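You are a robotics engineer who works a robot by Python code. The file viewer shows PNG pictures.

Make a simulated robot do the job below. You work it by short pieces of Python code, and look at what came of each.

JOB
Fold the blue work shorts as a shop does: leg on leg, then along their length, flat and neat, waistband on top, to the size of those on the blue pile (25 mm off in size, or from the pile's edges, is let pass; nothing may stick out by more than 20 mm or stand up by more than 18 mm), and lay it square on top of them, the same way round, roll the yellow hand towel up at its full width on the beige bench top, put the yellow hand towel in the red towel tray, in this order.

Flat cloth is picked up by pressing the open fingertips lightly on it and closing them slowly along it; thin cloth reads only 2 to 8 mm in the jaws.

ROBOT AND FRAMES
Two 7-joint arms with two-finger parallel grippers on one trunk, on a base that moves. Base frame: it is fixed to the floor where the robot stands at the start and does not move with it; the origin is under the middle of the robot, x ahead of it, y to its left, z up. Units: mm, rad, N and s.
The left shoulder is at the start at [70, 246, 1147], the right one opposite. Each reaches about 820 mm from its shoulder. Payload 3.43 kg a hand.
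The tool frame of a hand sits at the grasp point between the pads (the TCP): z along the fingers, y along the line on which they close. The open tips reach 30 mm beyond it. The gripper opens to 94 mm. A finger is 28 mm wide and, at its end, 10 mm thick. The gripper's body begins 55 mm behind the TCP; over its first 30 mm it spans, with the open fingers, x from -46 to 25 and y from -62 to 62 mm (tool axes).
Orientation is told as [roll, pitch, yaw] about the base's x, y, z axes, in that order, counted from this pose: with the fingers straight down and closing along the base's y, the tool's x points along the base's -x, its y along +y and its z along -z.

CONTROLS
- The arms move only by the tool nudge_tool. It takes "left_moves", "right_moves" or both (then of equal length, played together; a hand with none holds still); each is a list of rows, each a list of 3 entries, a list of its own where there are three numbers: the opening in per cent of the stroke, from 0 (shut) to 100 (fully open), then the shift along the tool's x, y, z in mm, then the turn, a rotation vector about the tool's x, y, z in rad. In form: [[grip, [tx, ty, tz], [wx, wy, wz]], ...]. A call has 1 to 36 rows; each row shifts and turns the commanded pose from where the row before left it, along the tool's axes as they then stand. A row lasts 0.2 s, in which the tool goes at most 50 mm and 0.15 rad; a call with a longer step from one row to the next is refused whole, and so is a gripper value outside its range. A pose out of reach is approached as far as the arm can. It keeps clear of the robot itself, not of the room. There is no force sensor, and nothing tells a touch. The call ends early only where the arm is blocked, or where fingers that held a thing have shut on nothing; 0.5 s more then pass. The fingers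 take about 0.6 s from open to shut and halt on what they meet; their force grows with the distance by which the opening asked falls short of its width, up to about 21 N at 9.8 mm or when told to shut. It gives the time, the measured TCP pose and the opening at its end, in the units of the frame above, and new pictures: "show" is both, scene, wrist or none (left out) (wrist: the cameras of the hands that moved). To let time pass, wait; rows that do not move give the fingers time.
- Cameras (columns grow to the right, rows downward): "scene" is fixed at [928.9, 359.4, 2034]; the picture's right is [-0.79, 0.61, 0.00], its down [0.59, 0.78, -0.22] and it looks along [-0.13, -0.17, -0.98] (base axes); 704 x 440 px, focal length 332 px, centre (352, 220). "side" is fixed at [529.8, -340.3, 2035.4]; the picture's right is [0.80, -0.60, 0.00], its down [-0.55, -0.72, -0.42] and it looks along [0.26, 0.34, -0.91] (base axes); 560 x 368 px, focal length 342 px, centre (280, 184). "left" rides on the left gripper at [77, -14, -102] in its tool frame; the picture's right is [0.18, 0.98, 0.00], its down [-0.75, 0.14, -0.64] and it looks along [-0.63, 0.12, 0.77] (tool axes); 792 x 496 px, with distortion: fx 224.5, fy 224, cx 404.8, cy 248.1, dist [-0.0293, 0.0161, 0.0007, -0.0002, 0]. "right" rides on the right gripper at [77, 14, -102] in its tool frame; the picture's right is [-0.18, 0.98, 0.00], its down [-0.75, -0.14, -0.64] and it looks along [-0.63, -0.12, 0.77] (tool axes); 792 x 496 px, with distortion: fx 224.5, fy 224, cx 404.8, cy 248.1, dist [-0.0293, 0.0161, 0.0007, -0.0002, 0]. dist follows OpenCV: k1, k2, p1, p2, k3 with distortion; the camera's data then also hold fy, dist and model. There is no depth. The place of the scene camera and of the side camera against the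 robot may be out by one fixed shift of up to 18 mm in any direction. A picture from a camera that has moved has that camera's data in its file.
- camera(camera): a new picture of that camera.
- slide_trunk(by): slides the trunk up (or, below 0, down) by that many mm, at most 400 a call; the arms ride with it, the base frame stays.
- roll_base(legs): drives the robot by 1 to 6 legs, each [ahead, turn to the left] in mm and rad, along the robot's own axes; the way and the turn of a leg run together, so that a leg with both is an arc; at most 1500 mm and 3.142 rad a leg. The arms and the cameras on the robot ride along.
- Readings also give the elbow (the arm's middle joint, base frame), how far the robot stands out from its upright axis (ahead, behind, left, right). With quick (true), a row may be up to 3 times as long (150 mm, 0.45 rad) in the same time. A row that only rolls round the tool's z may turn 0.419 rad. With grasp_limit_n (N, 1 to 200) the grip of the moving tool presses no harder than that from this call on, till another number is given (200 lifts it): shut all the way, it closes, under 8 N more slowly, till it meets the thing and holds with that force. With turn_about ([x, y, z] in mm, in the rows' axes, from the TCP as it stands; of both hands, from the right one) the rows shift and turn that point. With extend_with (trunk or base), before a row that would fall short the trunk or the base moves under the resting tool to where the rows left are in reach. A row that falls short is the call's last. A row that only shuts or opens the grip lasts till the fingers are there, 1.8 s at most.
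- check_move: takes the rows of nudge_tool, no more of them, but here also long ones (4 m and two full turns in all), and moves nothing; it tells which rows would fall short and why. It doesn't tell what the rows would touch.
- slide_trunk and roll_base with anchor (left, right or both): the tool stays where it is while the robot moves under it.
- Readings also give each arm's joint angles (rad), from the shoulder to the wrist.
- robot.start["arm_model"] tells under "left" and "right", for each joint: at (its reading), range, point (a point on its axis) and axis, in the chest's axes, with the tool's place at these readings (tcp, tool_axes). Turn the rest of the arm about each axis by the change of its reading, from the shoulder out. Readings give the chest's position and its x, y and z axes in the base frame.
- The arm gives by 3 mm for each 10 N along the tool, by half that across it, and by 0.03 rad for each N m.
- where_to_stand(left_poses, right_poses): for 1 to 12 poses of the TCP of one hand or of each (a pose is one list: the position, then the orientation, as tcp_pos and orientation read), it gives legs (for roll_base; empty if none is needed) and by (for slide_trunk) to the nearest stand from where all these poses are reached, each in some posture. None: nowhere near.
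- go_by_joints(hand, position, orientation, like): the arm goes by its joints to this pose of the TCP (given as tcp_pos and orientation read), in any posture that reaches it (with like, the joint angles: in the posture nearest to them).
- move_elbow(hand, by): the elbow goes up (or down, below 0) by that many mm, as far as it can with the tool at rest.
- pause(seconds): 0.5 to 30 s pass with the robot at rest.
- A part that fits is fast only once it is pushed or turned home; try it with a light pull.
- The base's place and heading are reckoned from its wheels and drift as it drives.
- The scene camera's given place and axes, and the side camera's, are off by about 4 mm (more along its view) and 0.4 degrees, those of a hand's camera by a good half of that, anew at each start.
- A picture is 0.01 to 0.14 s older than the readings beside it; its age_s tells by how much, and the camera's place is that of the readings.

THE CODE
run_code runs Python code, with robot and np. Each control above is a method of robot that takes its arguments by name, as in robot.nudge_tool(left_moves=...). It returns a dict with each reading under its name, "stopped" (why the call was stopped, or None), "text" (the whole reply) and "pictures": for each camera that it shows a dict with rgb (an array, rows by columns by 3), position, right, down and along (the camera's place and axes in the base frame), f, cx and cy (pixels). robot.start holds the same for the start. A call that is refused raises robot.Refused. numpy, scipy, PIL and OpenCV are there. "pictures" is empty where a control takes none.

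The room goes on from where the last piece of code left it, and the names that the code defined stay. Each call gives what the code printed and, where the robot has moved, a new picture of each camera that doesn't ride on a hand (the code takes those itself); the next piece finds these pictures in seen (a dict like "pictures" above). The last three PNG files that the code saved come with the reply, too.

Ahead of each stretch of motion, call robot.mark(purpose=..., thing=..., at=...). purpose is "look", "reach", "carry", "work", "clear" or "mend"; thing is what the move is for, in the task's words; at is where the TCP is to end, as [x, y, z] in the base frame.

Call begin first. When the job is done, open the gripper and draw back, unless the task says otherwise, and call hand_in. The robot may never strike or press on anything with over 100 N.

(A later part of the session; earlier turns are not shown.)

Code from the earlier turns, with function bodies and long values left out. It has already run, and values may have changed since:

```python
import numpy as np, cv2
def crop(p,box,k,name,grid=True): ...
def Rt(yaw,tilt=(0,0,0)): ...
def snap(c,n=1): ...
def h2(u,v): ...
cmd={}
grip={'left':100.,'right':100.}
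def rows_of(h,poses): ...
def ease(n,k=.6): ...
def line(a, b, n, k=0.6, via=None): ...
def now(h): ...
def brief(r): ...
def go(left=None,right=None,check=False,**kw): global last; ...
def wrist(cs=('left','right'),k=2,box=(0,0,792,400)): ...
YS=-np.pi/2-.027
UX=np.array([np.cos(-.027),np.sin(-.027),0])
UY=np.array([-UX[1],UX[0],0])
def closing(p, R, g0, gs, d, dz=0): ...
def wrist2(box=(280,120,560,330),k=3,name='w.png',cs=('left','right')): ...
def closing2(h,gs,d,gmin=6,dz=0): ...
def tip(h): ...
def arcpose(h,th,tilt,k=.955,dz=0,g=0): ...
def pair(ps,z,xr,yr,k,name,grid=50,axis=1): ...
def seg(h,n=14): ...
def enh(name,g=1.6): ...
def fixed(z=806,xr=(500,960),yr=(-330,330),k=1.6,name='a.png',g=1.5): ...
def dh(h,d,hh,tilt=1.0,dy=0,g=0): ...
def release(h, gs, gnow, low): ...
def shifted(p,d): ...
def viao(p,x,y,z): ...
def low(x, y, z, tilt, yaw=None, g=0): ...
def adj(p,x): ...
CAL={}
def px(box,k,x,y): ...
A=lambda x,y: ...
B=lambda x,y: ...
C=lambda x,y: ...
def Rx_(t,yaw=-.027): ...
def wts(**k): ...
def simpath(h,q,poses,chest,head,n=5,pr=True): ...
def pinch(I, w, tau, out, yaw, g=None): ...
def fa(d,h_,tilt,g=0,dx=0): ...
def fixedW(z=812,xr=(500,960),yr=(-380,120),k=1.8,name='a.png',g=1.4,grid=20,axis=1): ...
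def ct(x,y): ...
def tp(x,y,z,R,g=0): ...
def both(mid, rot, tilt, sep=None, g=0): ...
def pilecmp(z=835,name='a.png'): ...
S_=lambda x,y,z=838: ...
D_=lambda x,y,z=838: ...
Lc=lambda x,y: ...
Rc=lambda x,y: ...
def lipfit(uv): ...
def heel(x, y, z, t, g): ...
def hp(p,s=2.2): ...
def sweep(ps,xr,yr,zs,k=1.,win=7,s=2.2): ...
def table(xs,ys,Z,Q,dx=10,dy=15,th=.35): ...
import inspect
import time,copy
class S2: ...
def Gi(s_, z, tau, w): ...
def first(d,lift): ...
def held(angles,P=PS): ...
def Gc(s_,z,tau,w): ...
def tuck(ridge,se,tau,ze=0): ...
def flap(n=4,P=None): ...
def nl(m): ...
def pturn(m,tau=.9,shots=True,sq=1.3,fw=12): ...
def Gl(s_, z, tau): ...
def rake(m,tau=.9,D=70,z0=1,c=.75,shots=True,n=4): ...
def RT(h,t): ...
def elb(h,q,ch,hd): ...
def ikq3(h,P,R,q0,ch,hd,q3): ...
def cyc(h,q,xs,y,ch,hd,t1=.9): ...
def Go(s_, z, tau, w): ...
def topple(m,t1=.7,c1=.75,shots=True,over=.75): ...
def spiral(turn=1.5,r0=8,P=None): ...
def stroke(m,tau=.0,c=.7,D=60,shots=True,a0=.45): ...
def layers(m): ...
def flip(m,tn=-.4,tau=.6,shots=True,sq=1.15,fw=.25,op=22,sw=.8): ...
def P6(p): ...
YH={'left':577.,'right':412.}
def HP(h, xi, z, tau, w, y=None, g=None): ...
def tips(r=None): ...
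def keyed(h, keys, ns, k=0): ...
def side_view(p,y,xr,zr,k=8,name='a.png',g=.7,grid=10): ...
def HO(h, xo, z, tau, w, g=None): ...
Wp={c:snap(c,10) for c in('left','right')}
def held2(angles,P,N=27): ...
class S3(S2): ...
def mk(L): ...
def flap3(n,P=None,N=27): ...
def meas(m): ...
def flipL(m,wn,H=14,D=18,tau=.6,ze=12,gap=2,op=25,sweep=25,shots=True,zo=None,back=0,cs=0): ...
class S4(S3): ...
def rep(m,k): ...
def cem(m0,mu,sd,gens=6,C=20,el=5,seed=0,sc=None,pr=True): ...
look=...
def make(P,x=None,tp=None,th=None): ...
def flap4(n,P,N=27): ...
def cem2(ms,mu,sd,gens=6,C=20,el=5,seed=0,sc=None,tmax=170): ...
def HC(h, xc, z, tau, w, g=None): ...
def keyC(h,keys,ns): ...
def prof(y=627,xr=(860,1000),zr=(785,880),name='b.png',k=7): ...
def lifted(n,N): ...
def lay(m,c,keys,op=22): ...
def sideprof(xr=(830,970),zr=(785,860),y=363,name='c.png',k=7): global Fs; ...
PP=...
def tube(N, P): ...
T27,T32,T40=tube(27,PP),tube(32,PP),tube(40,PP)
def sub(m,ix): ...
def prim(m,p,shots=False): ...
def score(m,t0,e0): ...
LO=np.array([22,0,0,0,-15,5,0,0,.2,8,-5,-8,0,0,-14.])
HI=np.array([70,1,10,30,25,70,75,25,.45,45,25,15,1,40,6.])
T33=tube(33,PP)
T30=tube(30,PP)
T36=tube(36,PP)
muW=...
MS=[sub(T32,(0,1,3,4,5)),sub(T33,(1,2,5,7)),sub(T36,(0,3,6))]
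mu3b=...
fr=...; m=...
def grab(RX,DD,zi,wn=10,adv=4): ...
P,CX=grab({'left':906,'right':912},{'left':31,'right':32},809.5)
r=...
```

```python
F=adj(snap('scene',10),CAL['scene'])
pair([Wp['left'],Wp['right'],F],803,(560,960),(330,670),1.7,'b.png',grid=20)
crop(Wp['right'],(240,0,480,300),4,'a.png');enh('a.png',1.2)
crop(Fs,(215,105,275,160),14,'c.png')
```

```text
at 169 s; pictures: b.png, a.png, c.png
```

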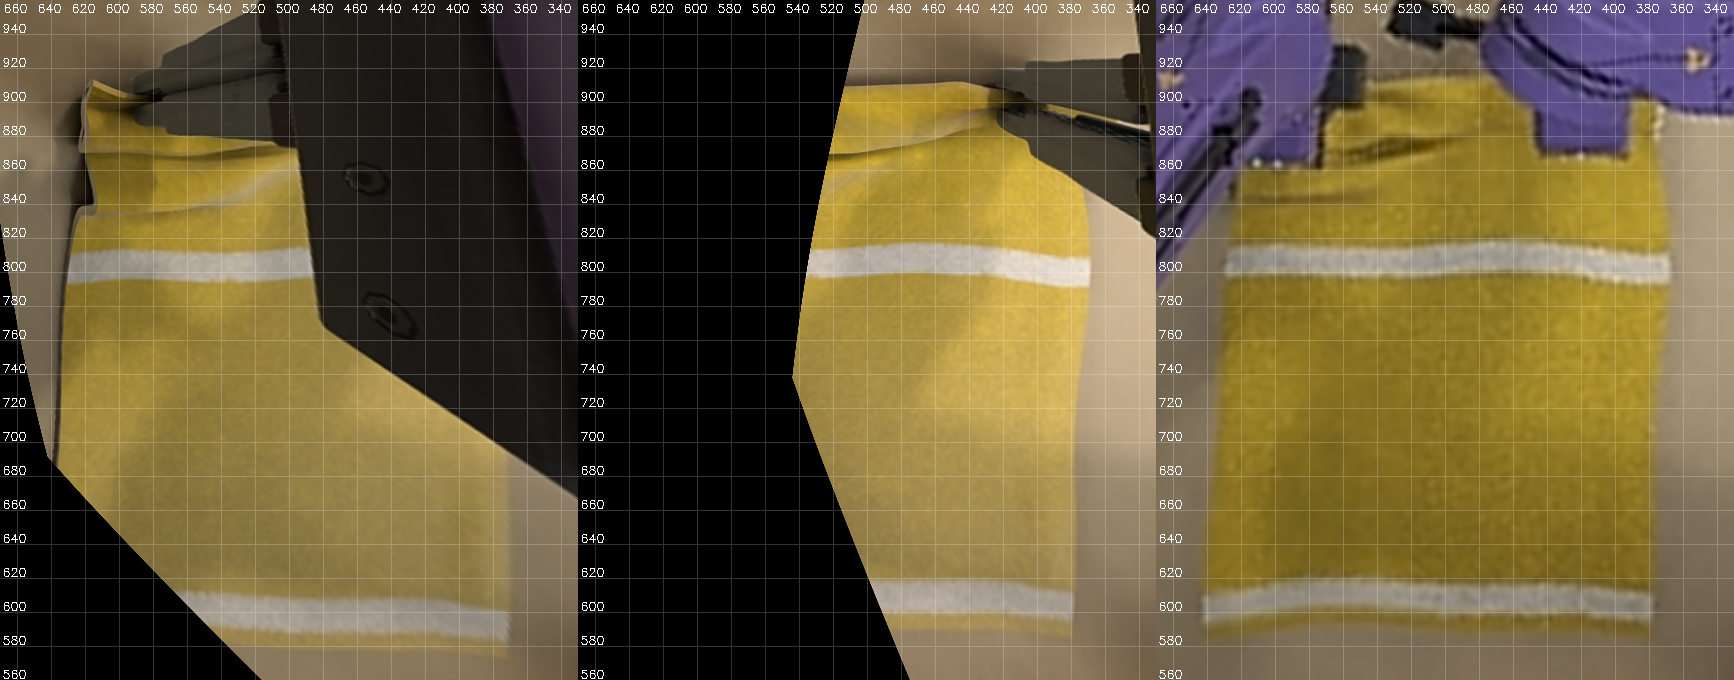

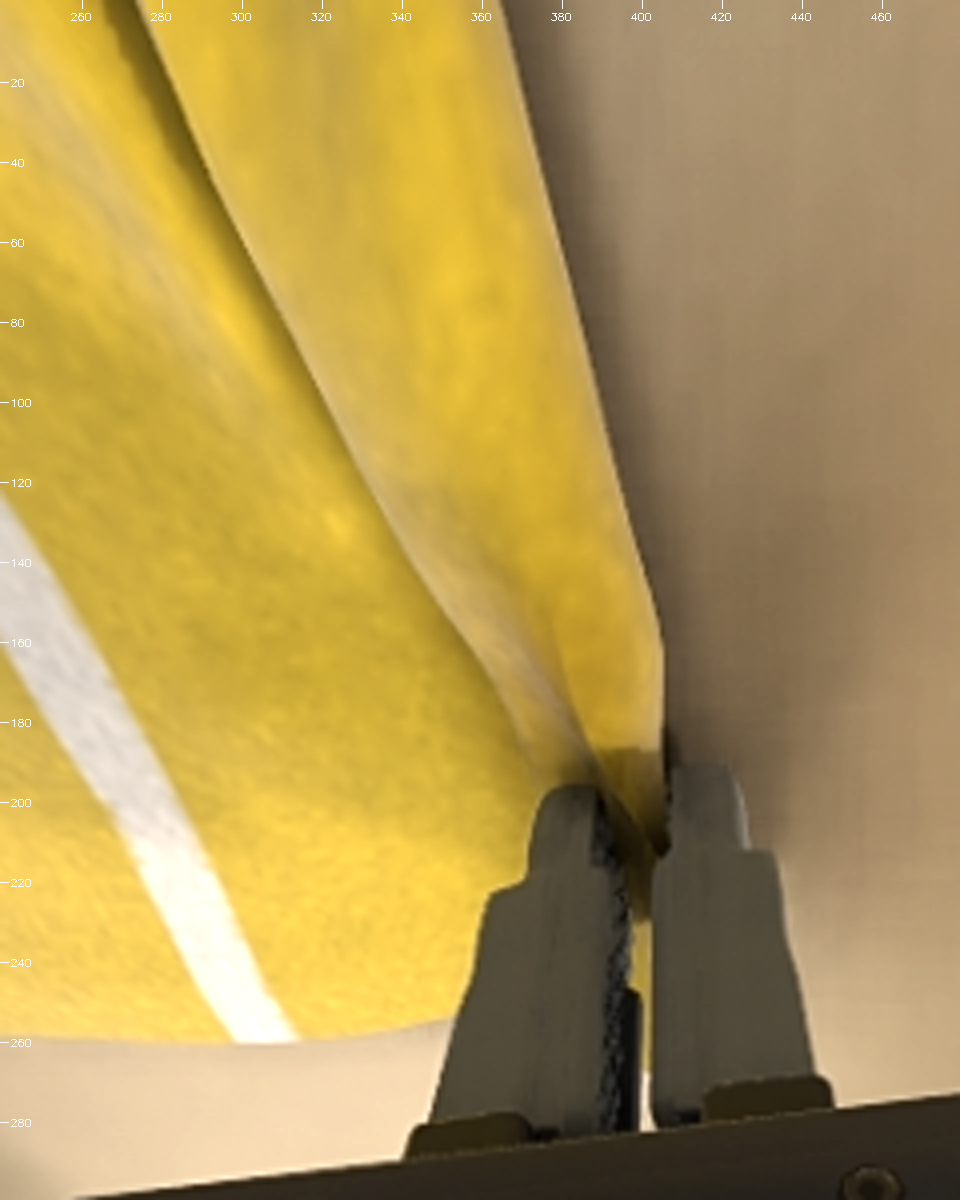

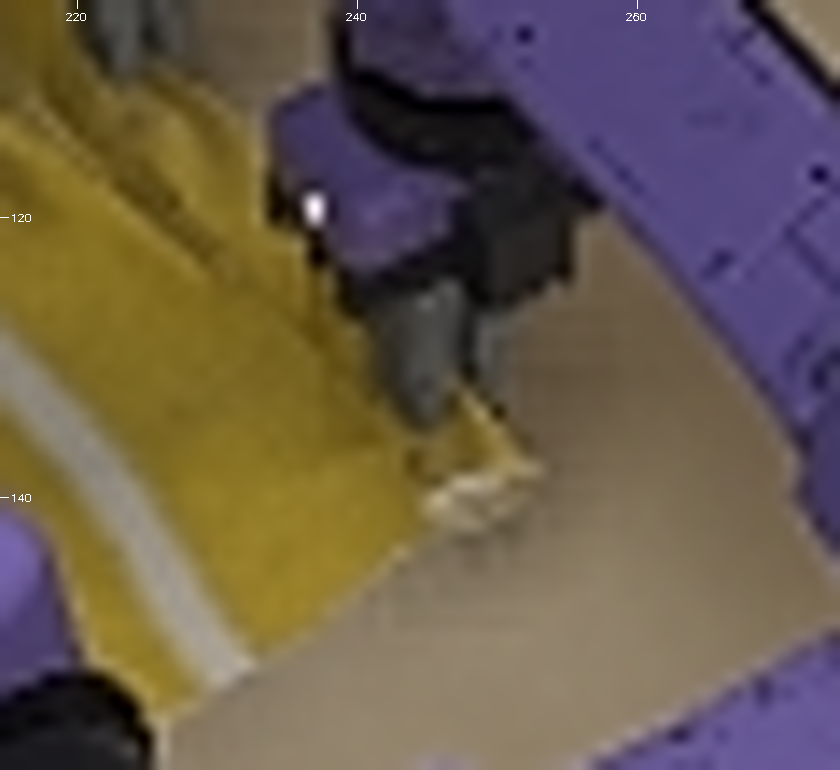

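```python
XT={'left':958.,'right':955.}
P={h:keyC(h,[(CX[h],807.5,-.14,0),(CX[h]+22,826,-.05,0),(XT[h],838,.05,0),(XT[h]-19,837,.2,0)],[2,2,2]) for h in YH}
r=go(P['left'],P['right'],check=True)
if 'every row' in r['text']:
    r=go(P['left'],P['right']);tips();look(box=(300,50,500,260),k=4);prof(xr=(850,990),zr=(785,870));sideprof(xr=(850,990),zr=(785,870))
```

```text
left_moves 6 max step 20.5 0.082
right_moves 6 max step 17.1 0.082
every row is in reach
t 170.7 stopped None base [507.0, 232.7, 0.37]
  left [932.4, 579.1, 866.5] [0.202, -0.002, -1.6] w 4.3 q [1.962, 0.26, 0.389, 1.667, -1.107, -0.44, -0.826] meas-cmd [-0.64  0.26  0.1 ]
  right [929.6, 413.6, 866.7] [0.201, 0.005, -1.597] w 8.9 q [1.108, 0.229, 1.532, 1.534, 0.384, 1.749, -0.337] meas-cmd [-0.44 -0.07  0.3 ]
   left near tip [936.3 578.9 836.7] far tip [940.5 578.8 837.5] w 4.3 elbow [712.0, 643.0, 1328.0]
   right near tip [931.2 413.7 836.4] far tip [940.  413.5 838.2] w 8.9 elbow [913.0, 85.0, 1116.0]
at 171 s; pictures: scene, side, a.png, b.png, c.png
```

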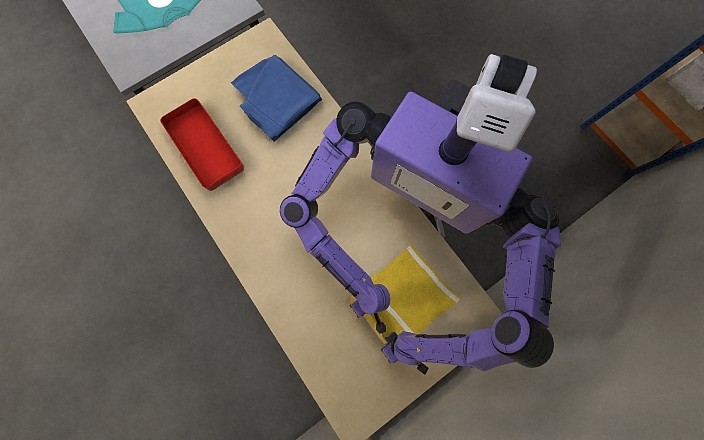

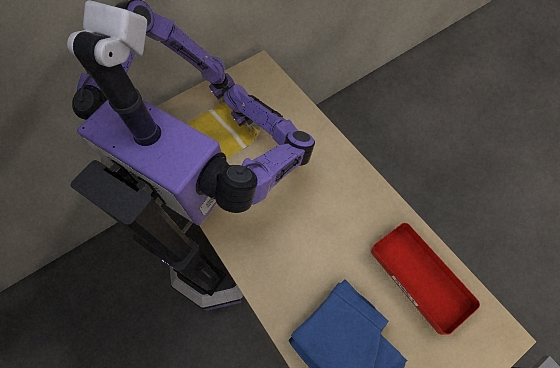

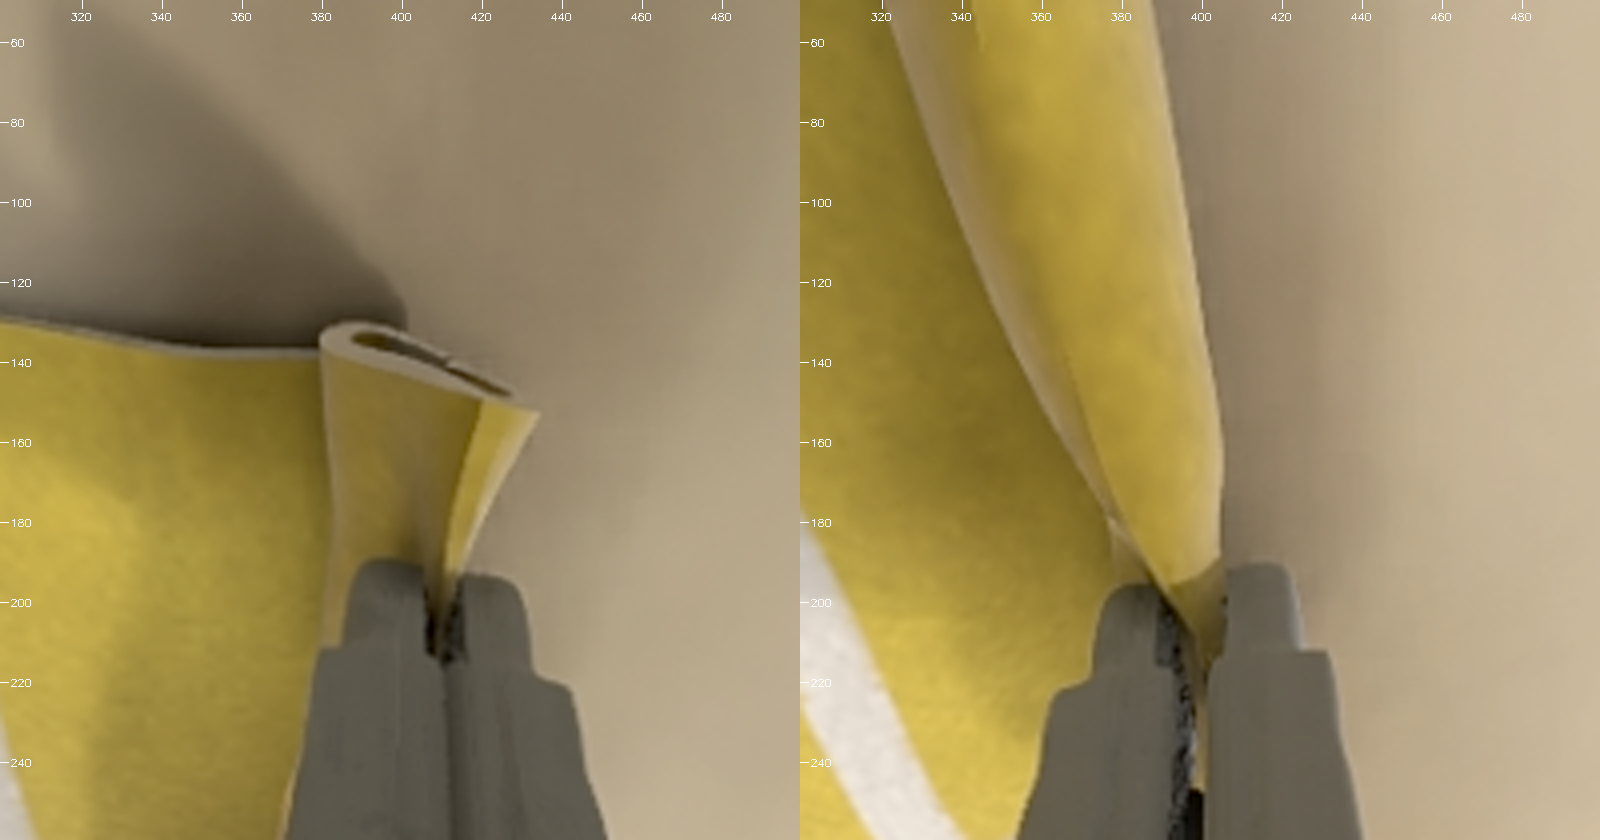

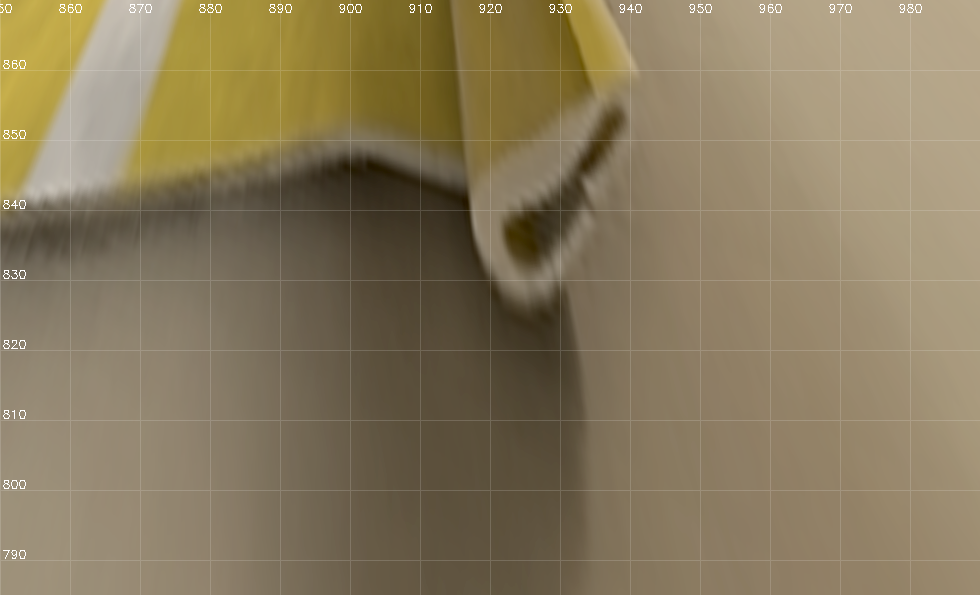

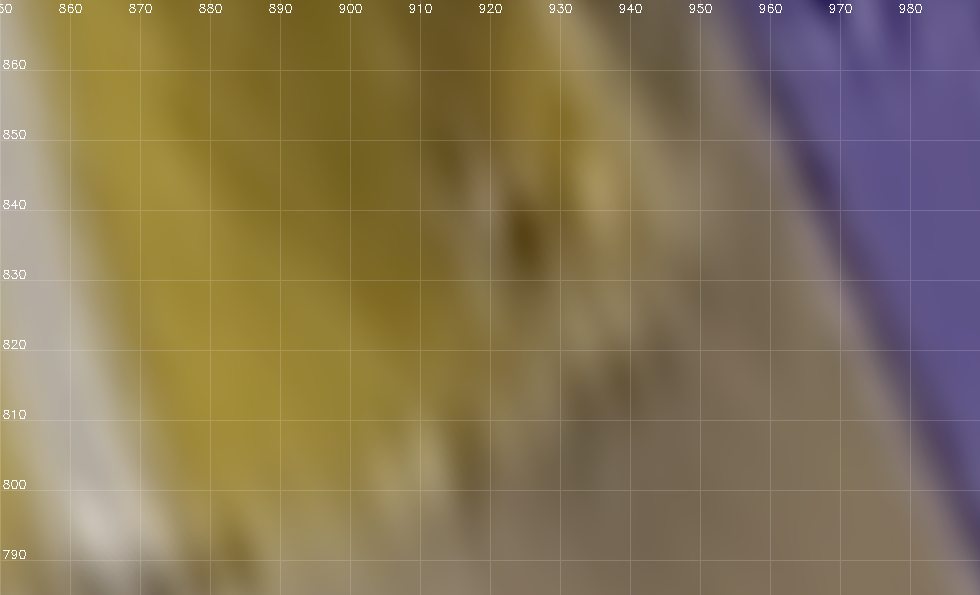

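```python
F=adj(snap('scene',10),CAL['scene'])
pair([Wp['left'],Wp['right'],F],802.5,(600,1000),(330,670),1.7,'b.png',grid=20)
```

```text
at 171 s; pictures: b.png
```

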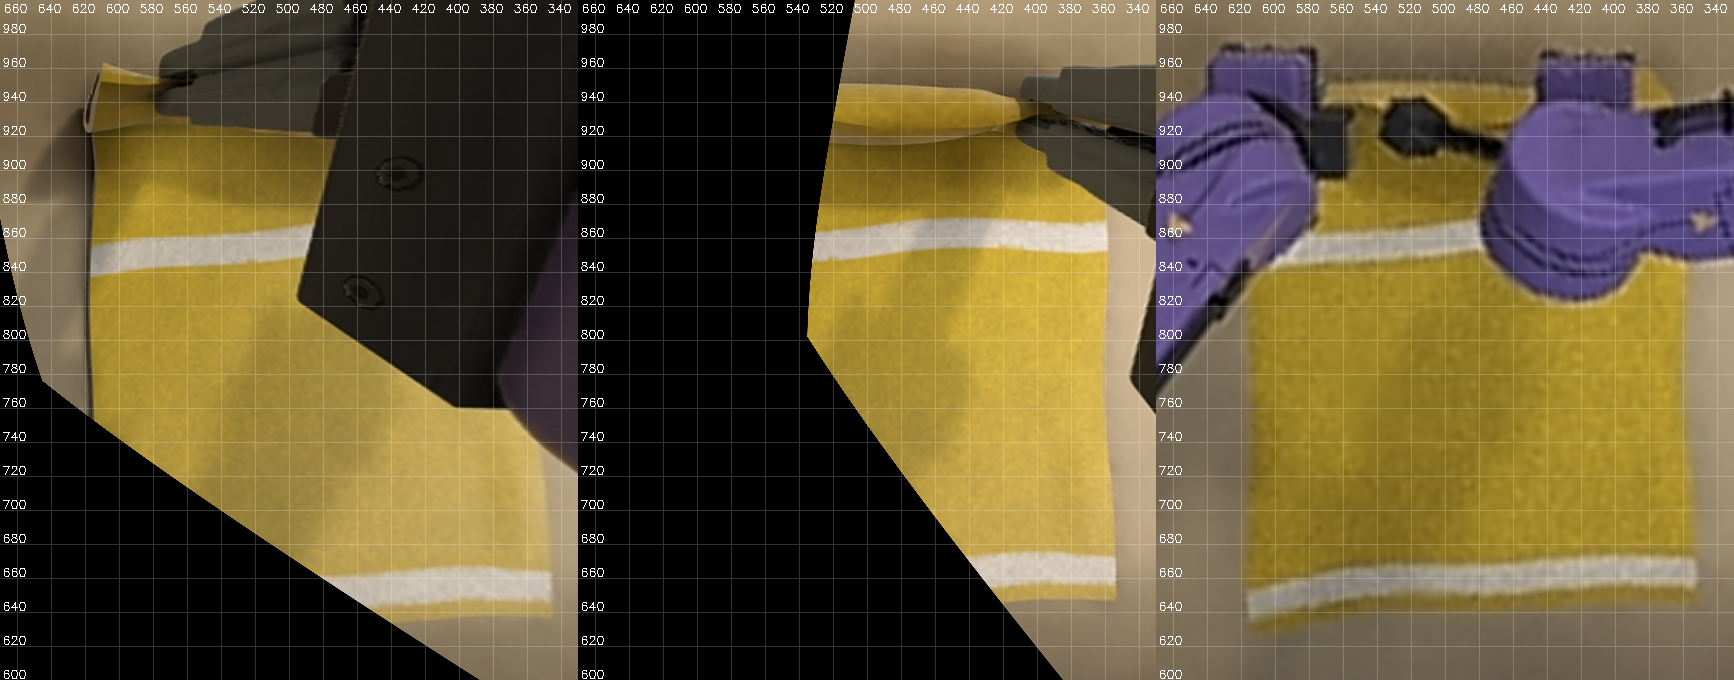

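```python
def keyY(h,keys,ns):
    # keys: (x of the middle between the tips, y, z, tau, grip %)
    from scipy.interpolate import PchipInterpolator as PI
    K=np.array(keys,float);t=np.r_[0,np.cumsum(ns)];f=PI(t,K,axis=0);out=[]
    for i in range(1,t[-1]+1):
        x,y,z,tau,g=f(i);out.append(tp(x,y,z,Rt(YS,-tau*UY),float(np.clip(g,0,100))))
    return out
def cur(h):
    t=tip(h);R=cmd[h][1];return (t[0],t[1],t[2],float(np.arcsin(R[:,2]@UX)),grip[h])
P={'left':keyY('left',[cur('left'),(921,576,834,.27,0),(906,574,825,.32,0),(893,572.5,815.5,.35,0)],[1,1,2]),
   'right':keyY('right',[cur('right'),(925,411,832,.28,0),(917,409,824,.35,0),(911,407.5,817,.42,0)],[1,1,2])}
r=go(P['left'],P['right']);tips();look(box=(300,50,500,260),k=4);prof(y=620,xr=(830,970),zr=(785,860))
pair([Wp['left'],Wp['right']],812,(800,980),(330,650),2.5,'c.png',grid=20)
```

```text
t 172.2 stopped None base [507.0, 232.7, 0.37]
  left [881.9, 572.5, 844.1] [0.356, 0.002, -1.6] w 4.6 q [2.035, -0.307, -0.075, 1.904, -0.899, 0.398, -0.977] meas-cmd [-0.82 -0.28  0.42]
  right [898.6, 407.6, 845.2] [0.421, 0.002, -1.595] w 8.6 q [1.108, 0.175, 1.363, 1.62, 0.129, 1.81, -0.127] meas-cmd [-0.17 -0.23  0.81]
   left near tip [890.2 572.3 815.2] far tip [894.5 572.2 816.8] w 4.6 elbow [756.0, 499.0, 1344.0]
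   right near tip [906.9 407.5 816.1] far tip [914.8 407.3 819.6] w 8.6 elbow [907.0, 98.0, 1112.0]
at 172 s; pictures: scene, side, a.png, b.png, c.png
```

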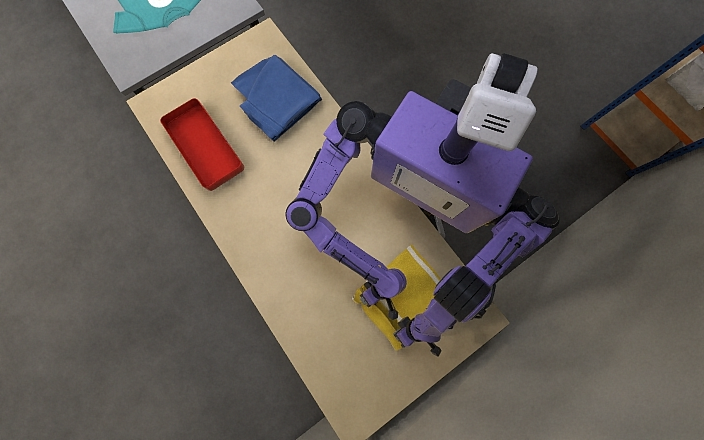

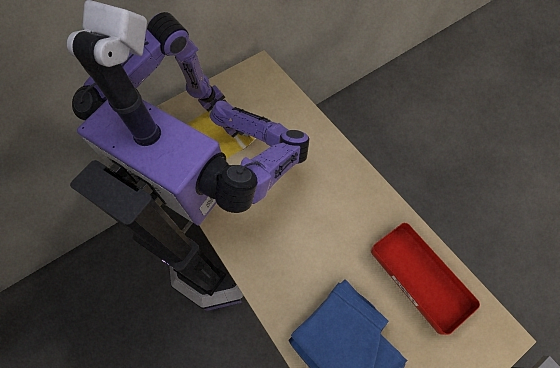

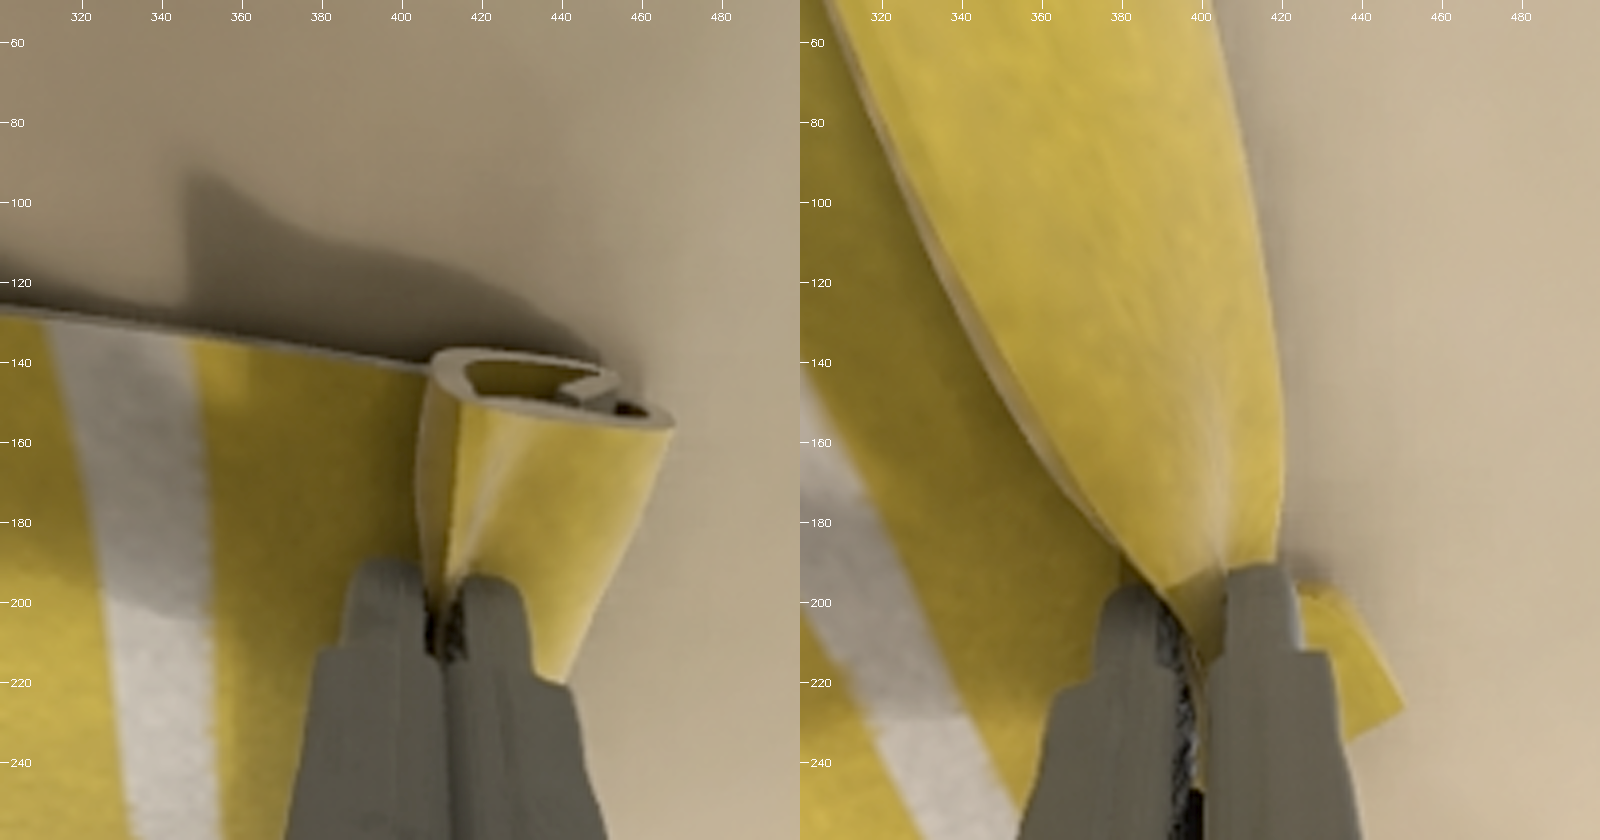

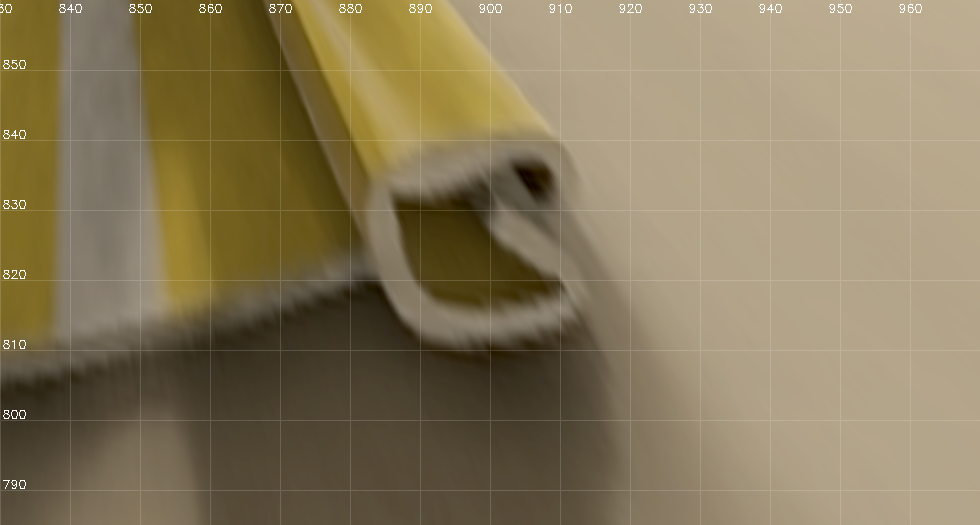

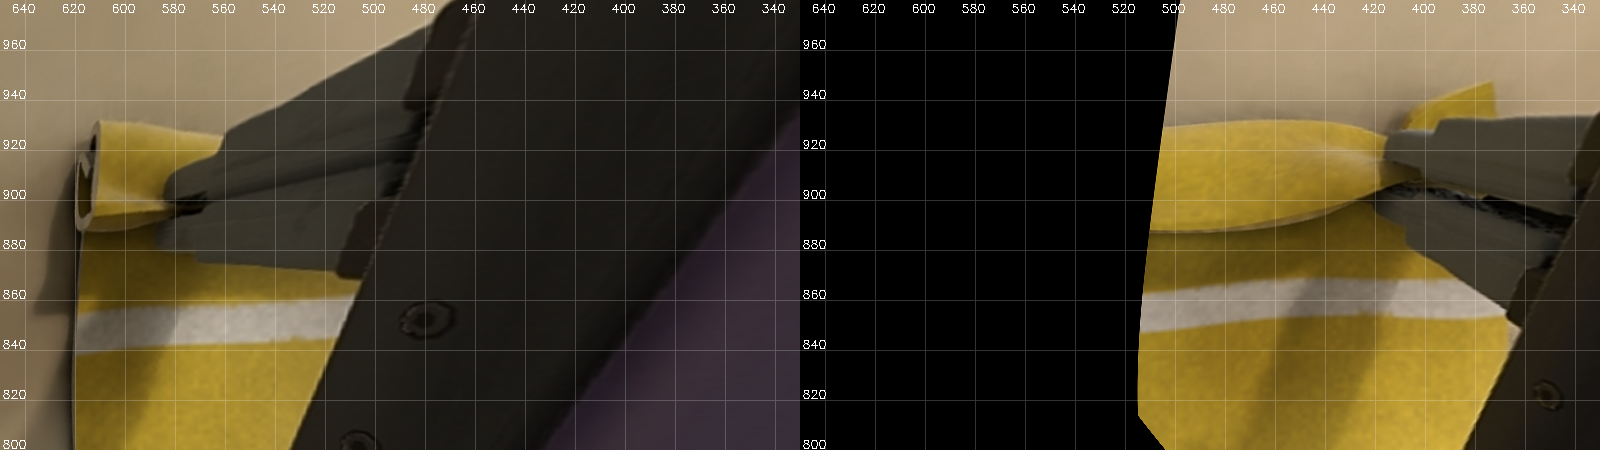

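```python
F=adj(snap('scene',14),CAL['scene']);Fs=adj(snap('side',14),CAL['side'])
crop(F,(340,275,385,320),18,'a.png');crop(Fs,(225,115,270,160),18,'b.png');crop(Wp['right'],(370,160,470,260),8,'c.png')
```

```text
at 172 s; pictures: a.png, b.png, c.png
```

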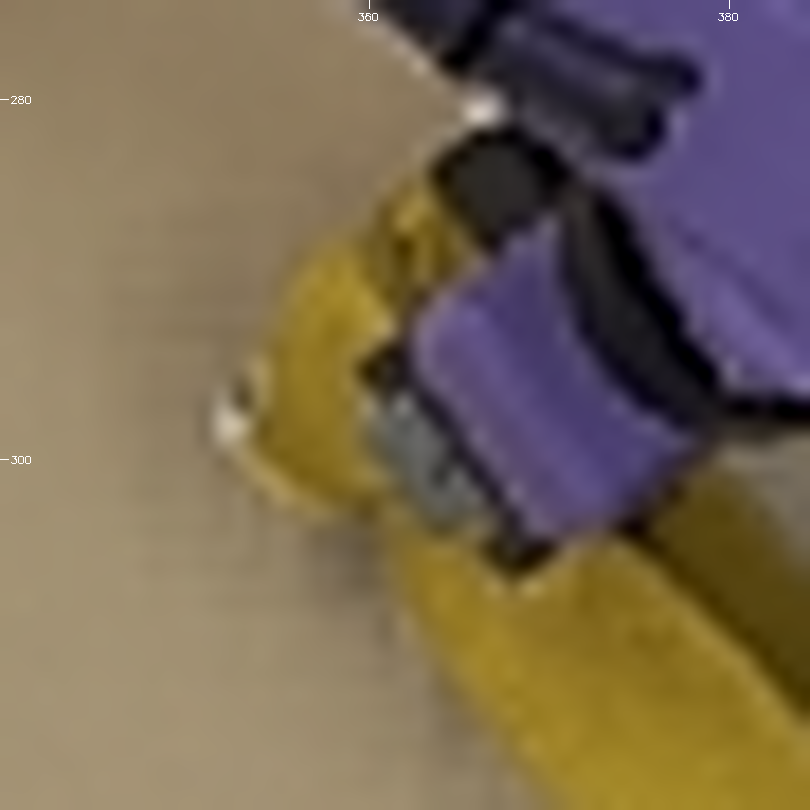

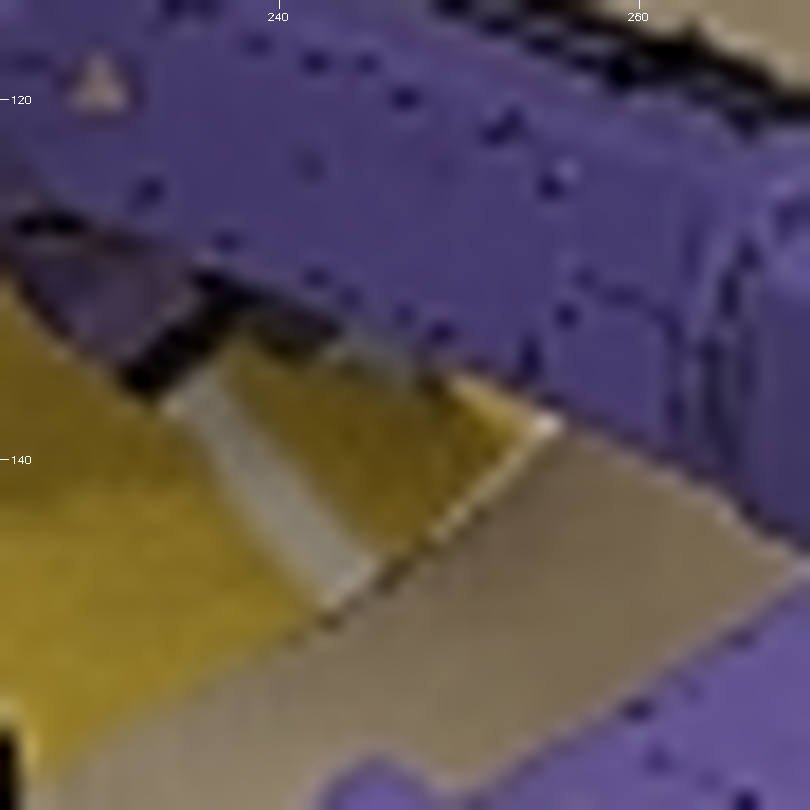

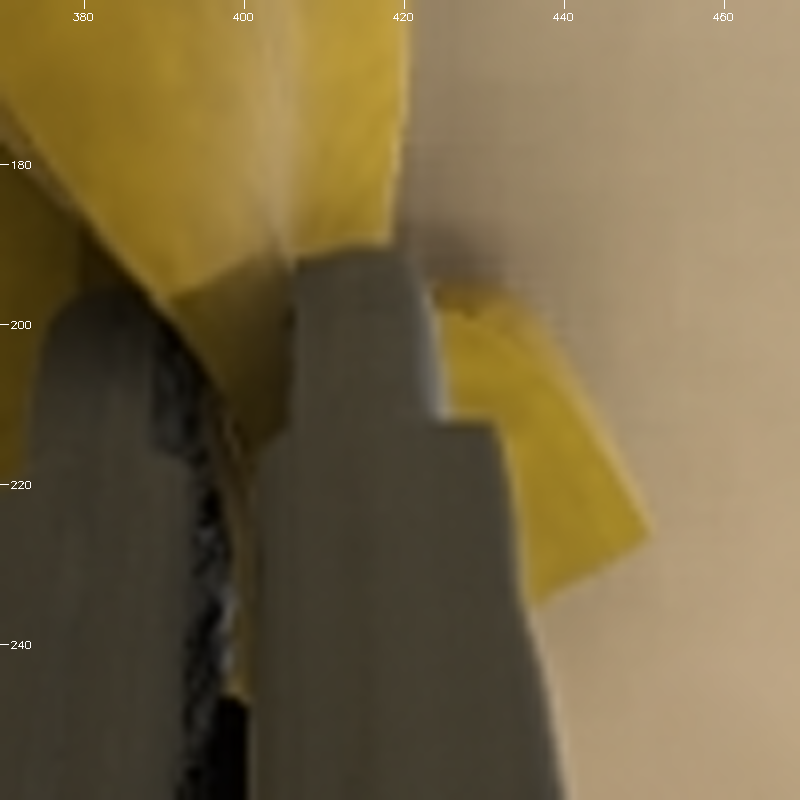

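```python
YH={'left':569.6,'right':405.3}
K={'left':[(893.5,818,.26,11),(891.5,819,.16,20),(889.5,820,.07,29),(888,822,0,38),(892,833,-.03,44),(903,843,-.05,50),(915,848,-.07,54)],
   'right':[(913,821,.32,15),(909,822,.2,24),(905,822,.1,33),(902,824,0,42),(906,834,-.03,47),(916,843,-.05,51),(926,848,-.07,54)]}
P={h:[HO(h,*k) for k in K[h]] for h in YH}
r=go(P['left'],P['right']);tips();look(box=(280,30,520,280),k=3.4)
pair([Wp['left'],Wp['right']],814,(800,980),(330,650),2.5,'b.png',grid=20);sideprof(xr=(840,980),y=358)
```

```text
t 174.2 stopped None base [507.0, 232.7, 0.37]
  left [889.5, 572.2, 879.9] [-0.072, 0.0, -1.599] w 54.2 q [1.991, 0.25, 0.414, 1.667, -0.717, -0.764, -0.983] meas-cmd [-0.65 -0.39  0.09]
  right [901.1, 407.4, 880.3] [-0.068, 0.0, -1.595] w 53.5 q [1.072, 0.262, 1.637, 1.536, 0.6, 1.789, -0.463] meas-cmd [-0.05 -0.35  0.49]
   left near tip [860.3 573.  851.9] far tip [914.4 571.5 848. ] w 54.2 elbow [712.0, 639.0, 1337.0]
   right near tip [872.4 408.1 852.2] far tip [925.7 406.8 848.6] w 53.5 elbow [913.0, 74.0, 1111.0]
at 174 s; pictures: scene, side, a.png, b.png, c.png
```

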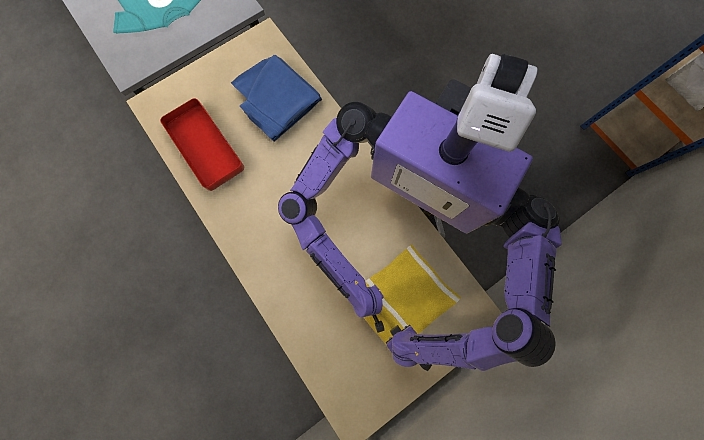

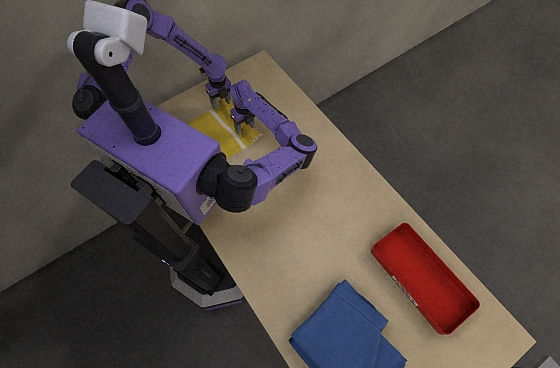

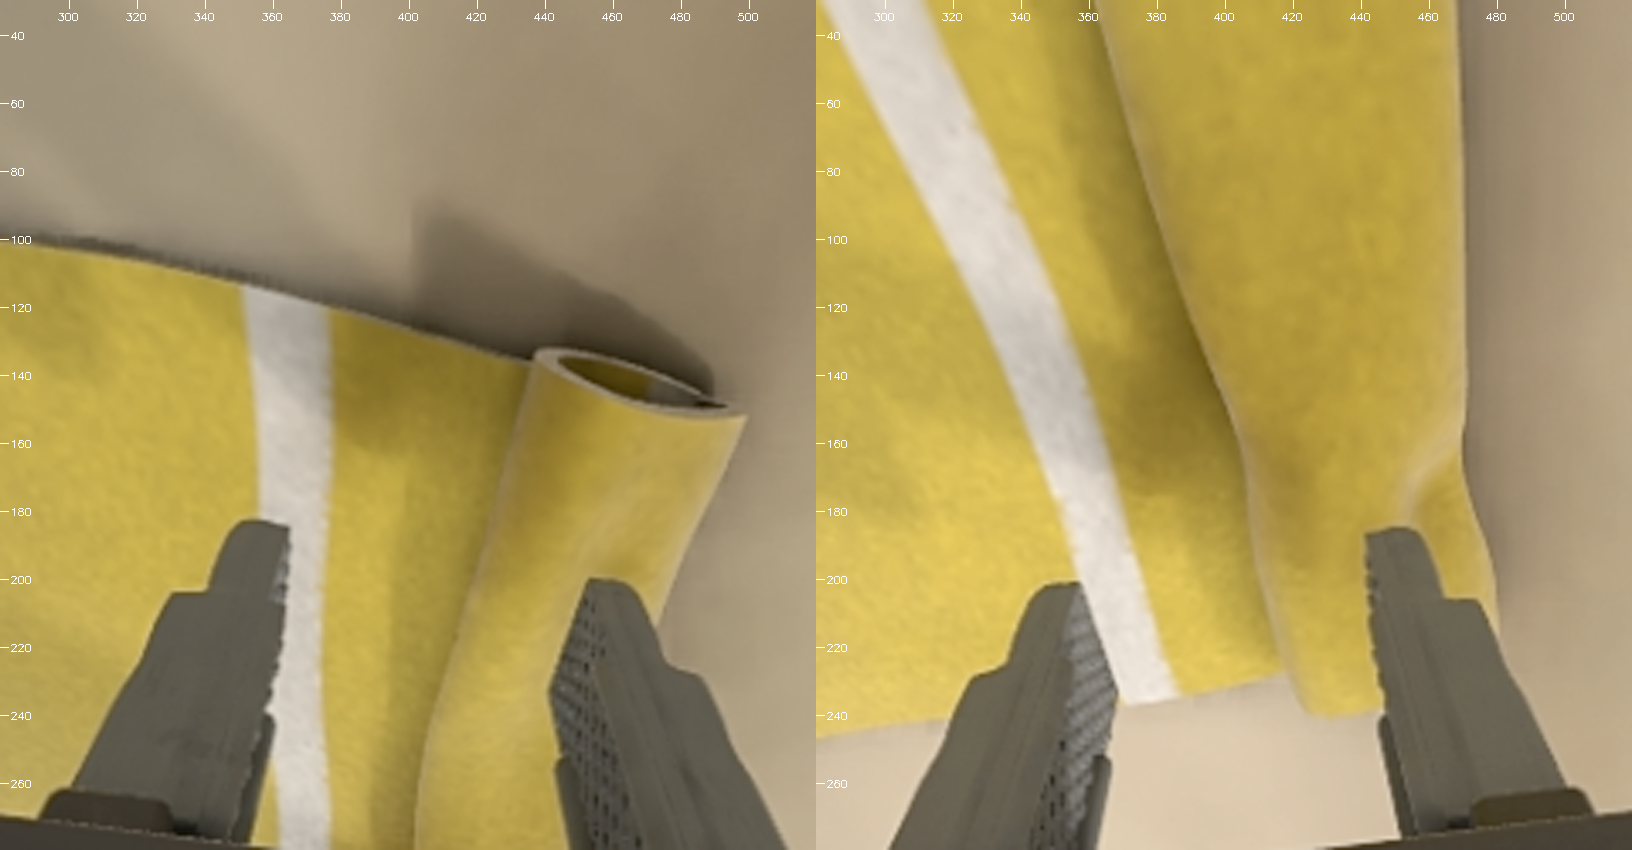

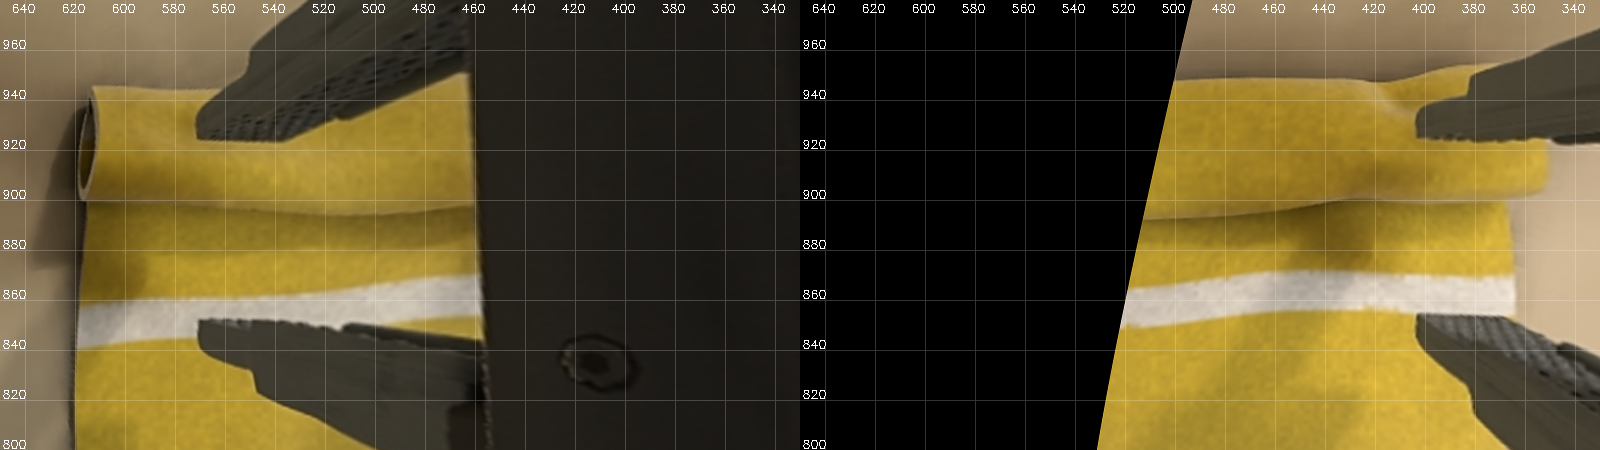

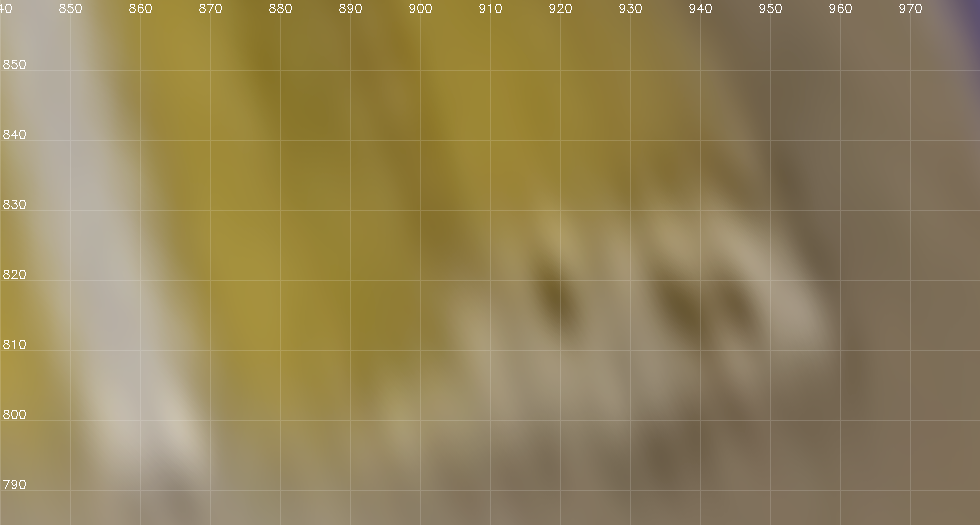

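```python
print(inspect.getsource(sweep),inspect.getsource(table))
W2={c:snap(c,16) for c in('left','right')}
crop(W2['left'],(420,115,510,175),14,'a.png');enh('a.png',1.6)
side_view(W2['left'],617,(870,970),(790,860),k=10,name='b.png');
```

```text
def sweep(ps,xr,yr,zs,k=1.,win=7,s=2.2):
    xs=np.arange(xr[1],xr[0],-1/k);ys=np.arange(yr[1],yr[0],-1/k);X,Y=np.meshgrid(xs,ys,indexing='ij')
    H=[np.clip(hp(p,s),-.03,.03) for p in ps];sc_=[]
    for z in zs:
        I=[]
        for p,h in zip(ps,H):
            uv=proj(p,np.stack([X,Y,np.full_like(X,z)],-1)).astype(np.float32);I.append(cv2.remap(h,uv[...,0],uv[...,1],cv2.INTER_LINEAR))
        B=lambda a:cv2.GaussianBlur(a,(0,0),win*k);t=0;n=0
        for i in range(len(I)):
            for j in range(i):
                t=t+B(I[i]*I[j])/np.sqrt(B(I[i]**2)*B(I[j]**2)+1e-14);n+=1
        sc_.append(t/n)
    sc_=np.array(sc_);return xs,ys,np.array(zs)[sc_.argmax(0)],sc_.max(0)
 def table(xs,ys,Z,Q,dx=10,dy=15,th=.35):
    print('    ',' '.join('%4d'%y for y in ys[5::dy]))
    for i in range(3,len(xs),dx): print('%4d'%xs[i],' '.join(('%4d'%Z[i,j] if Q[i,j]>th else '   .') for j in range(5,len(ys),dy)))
at 174 s; pictures: a.png, b.png
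```

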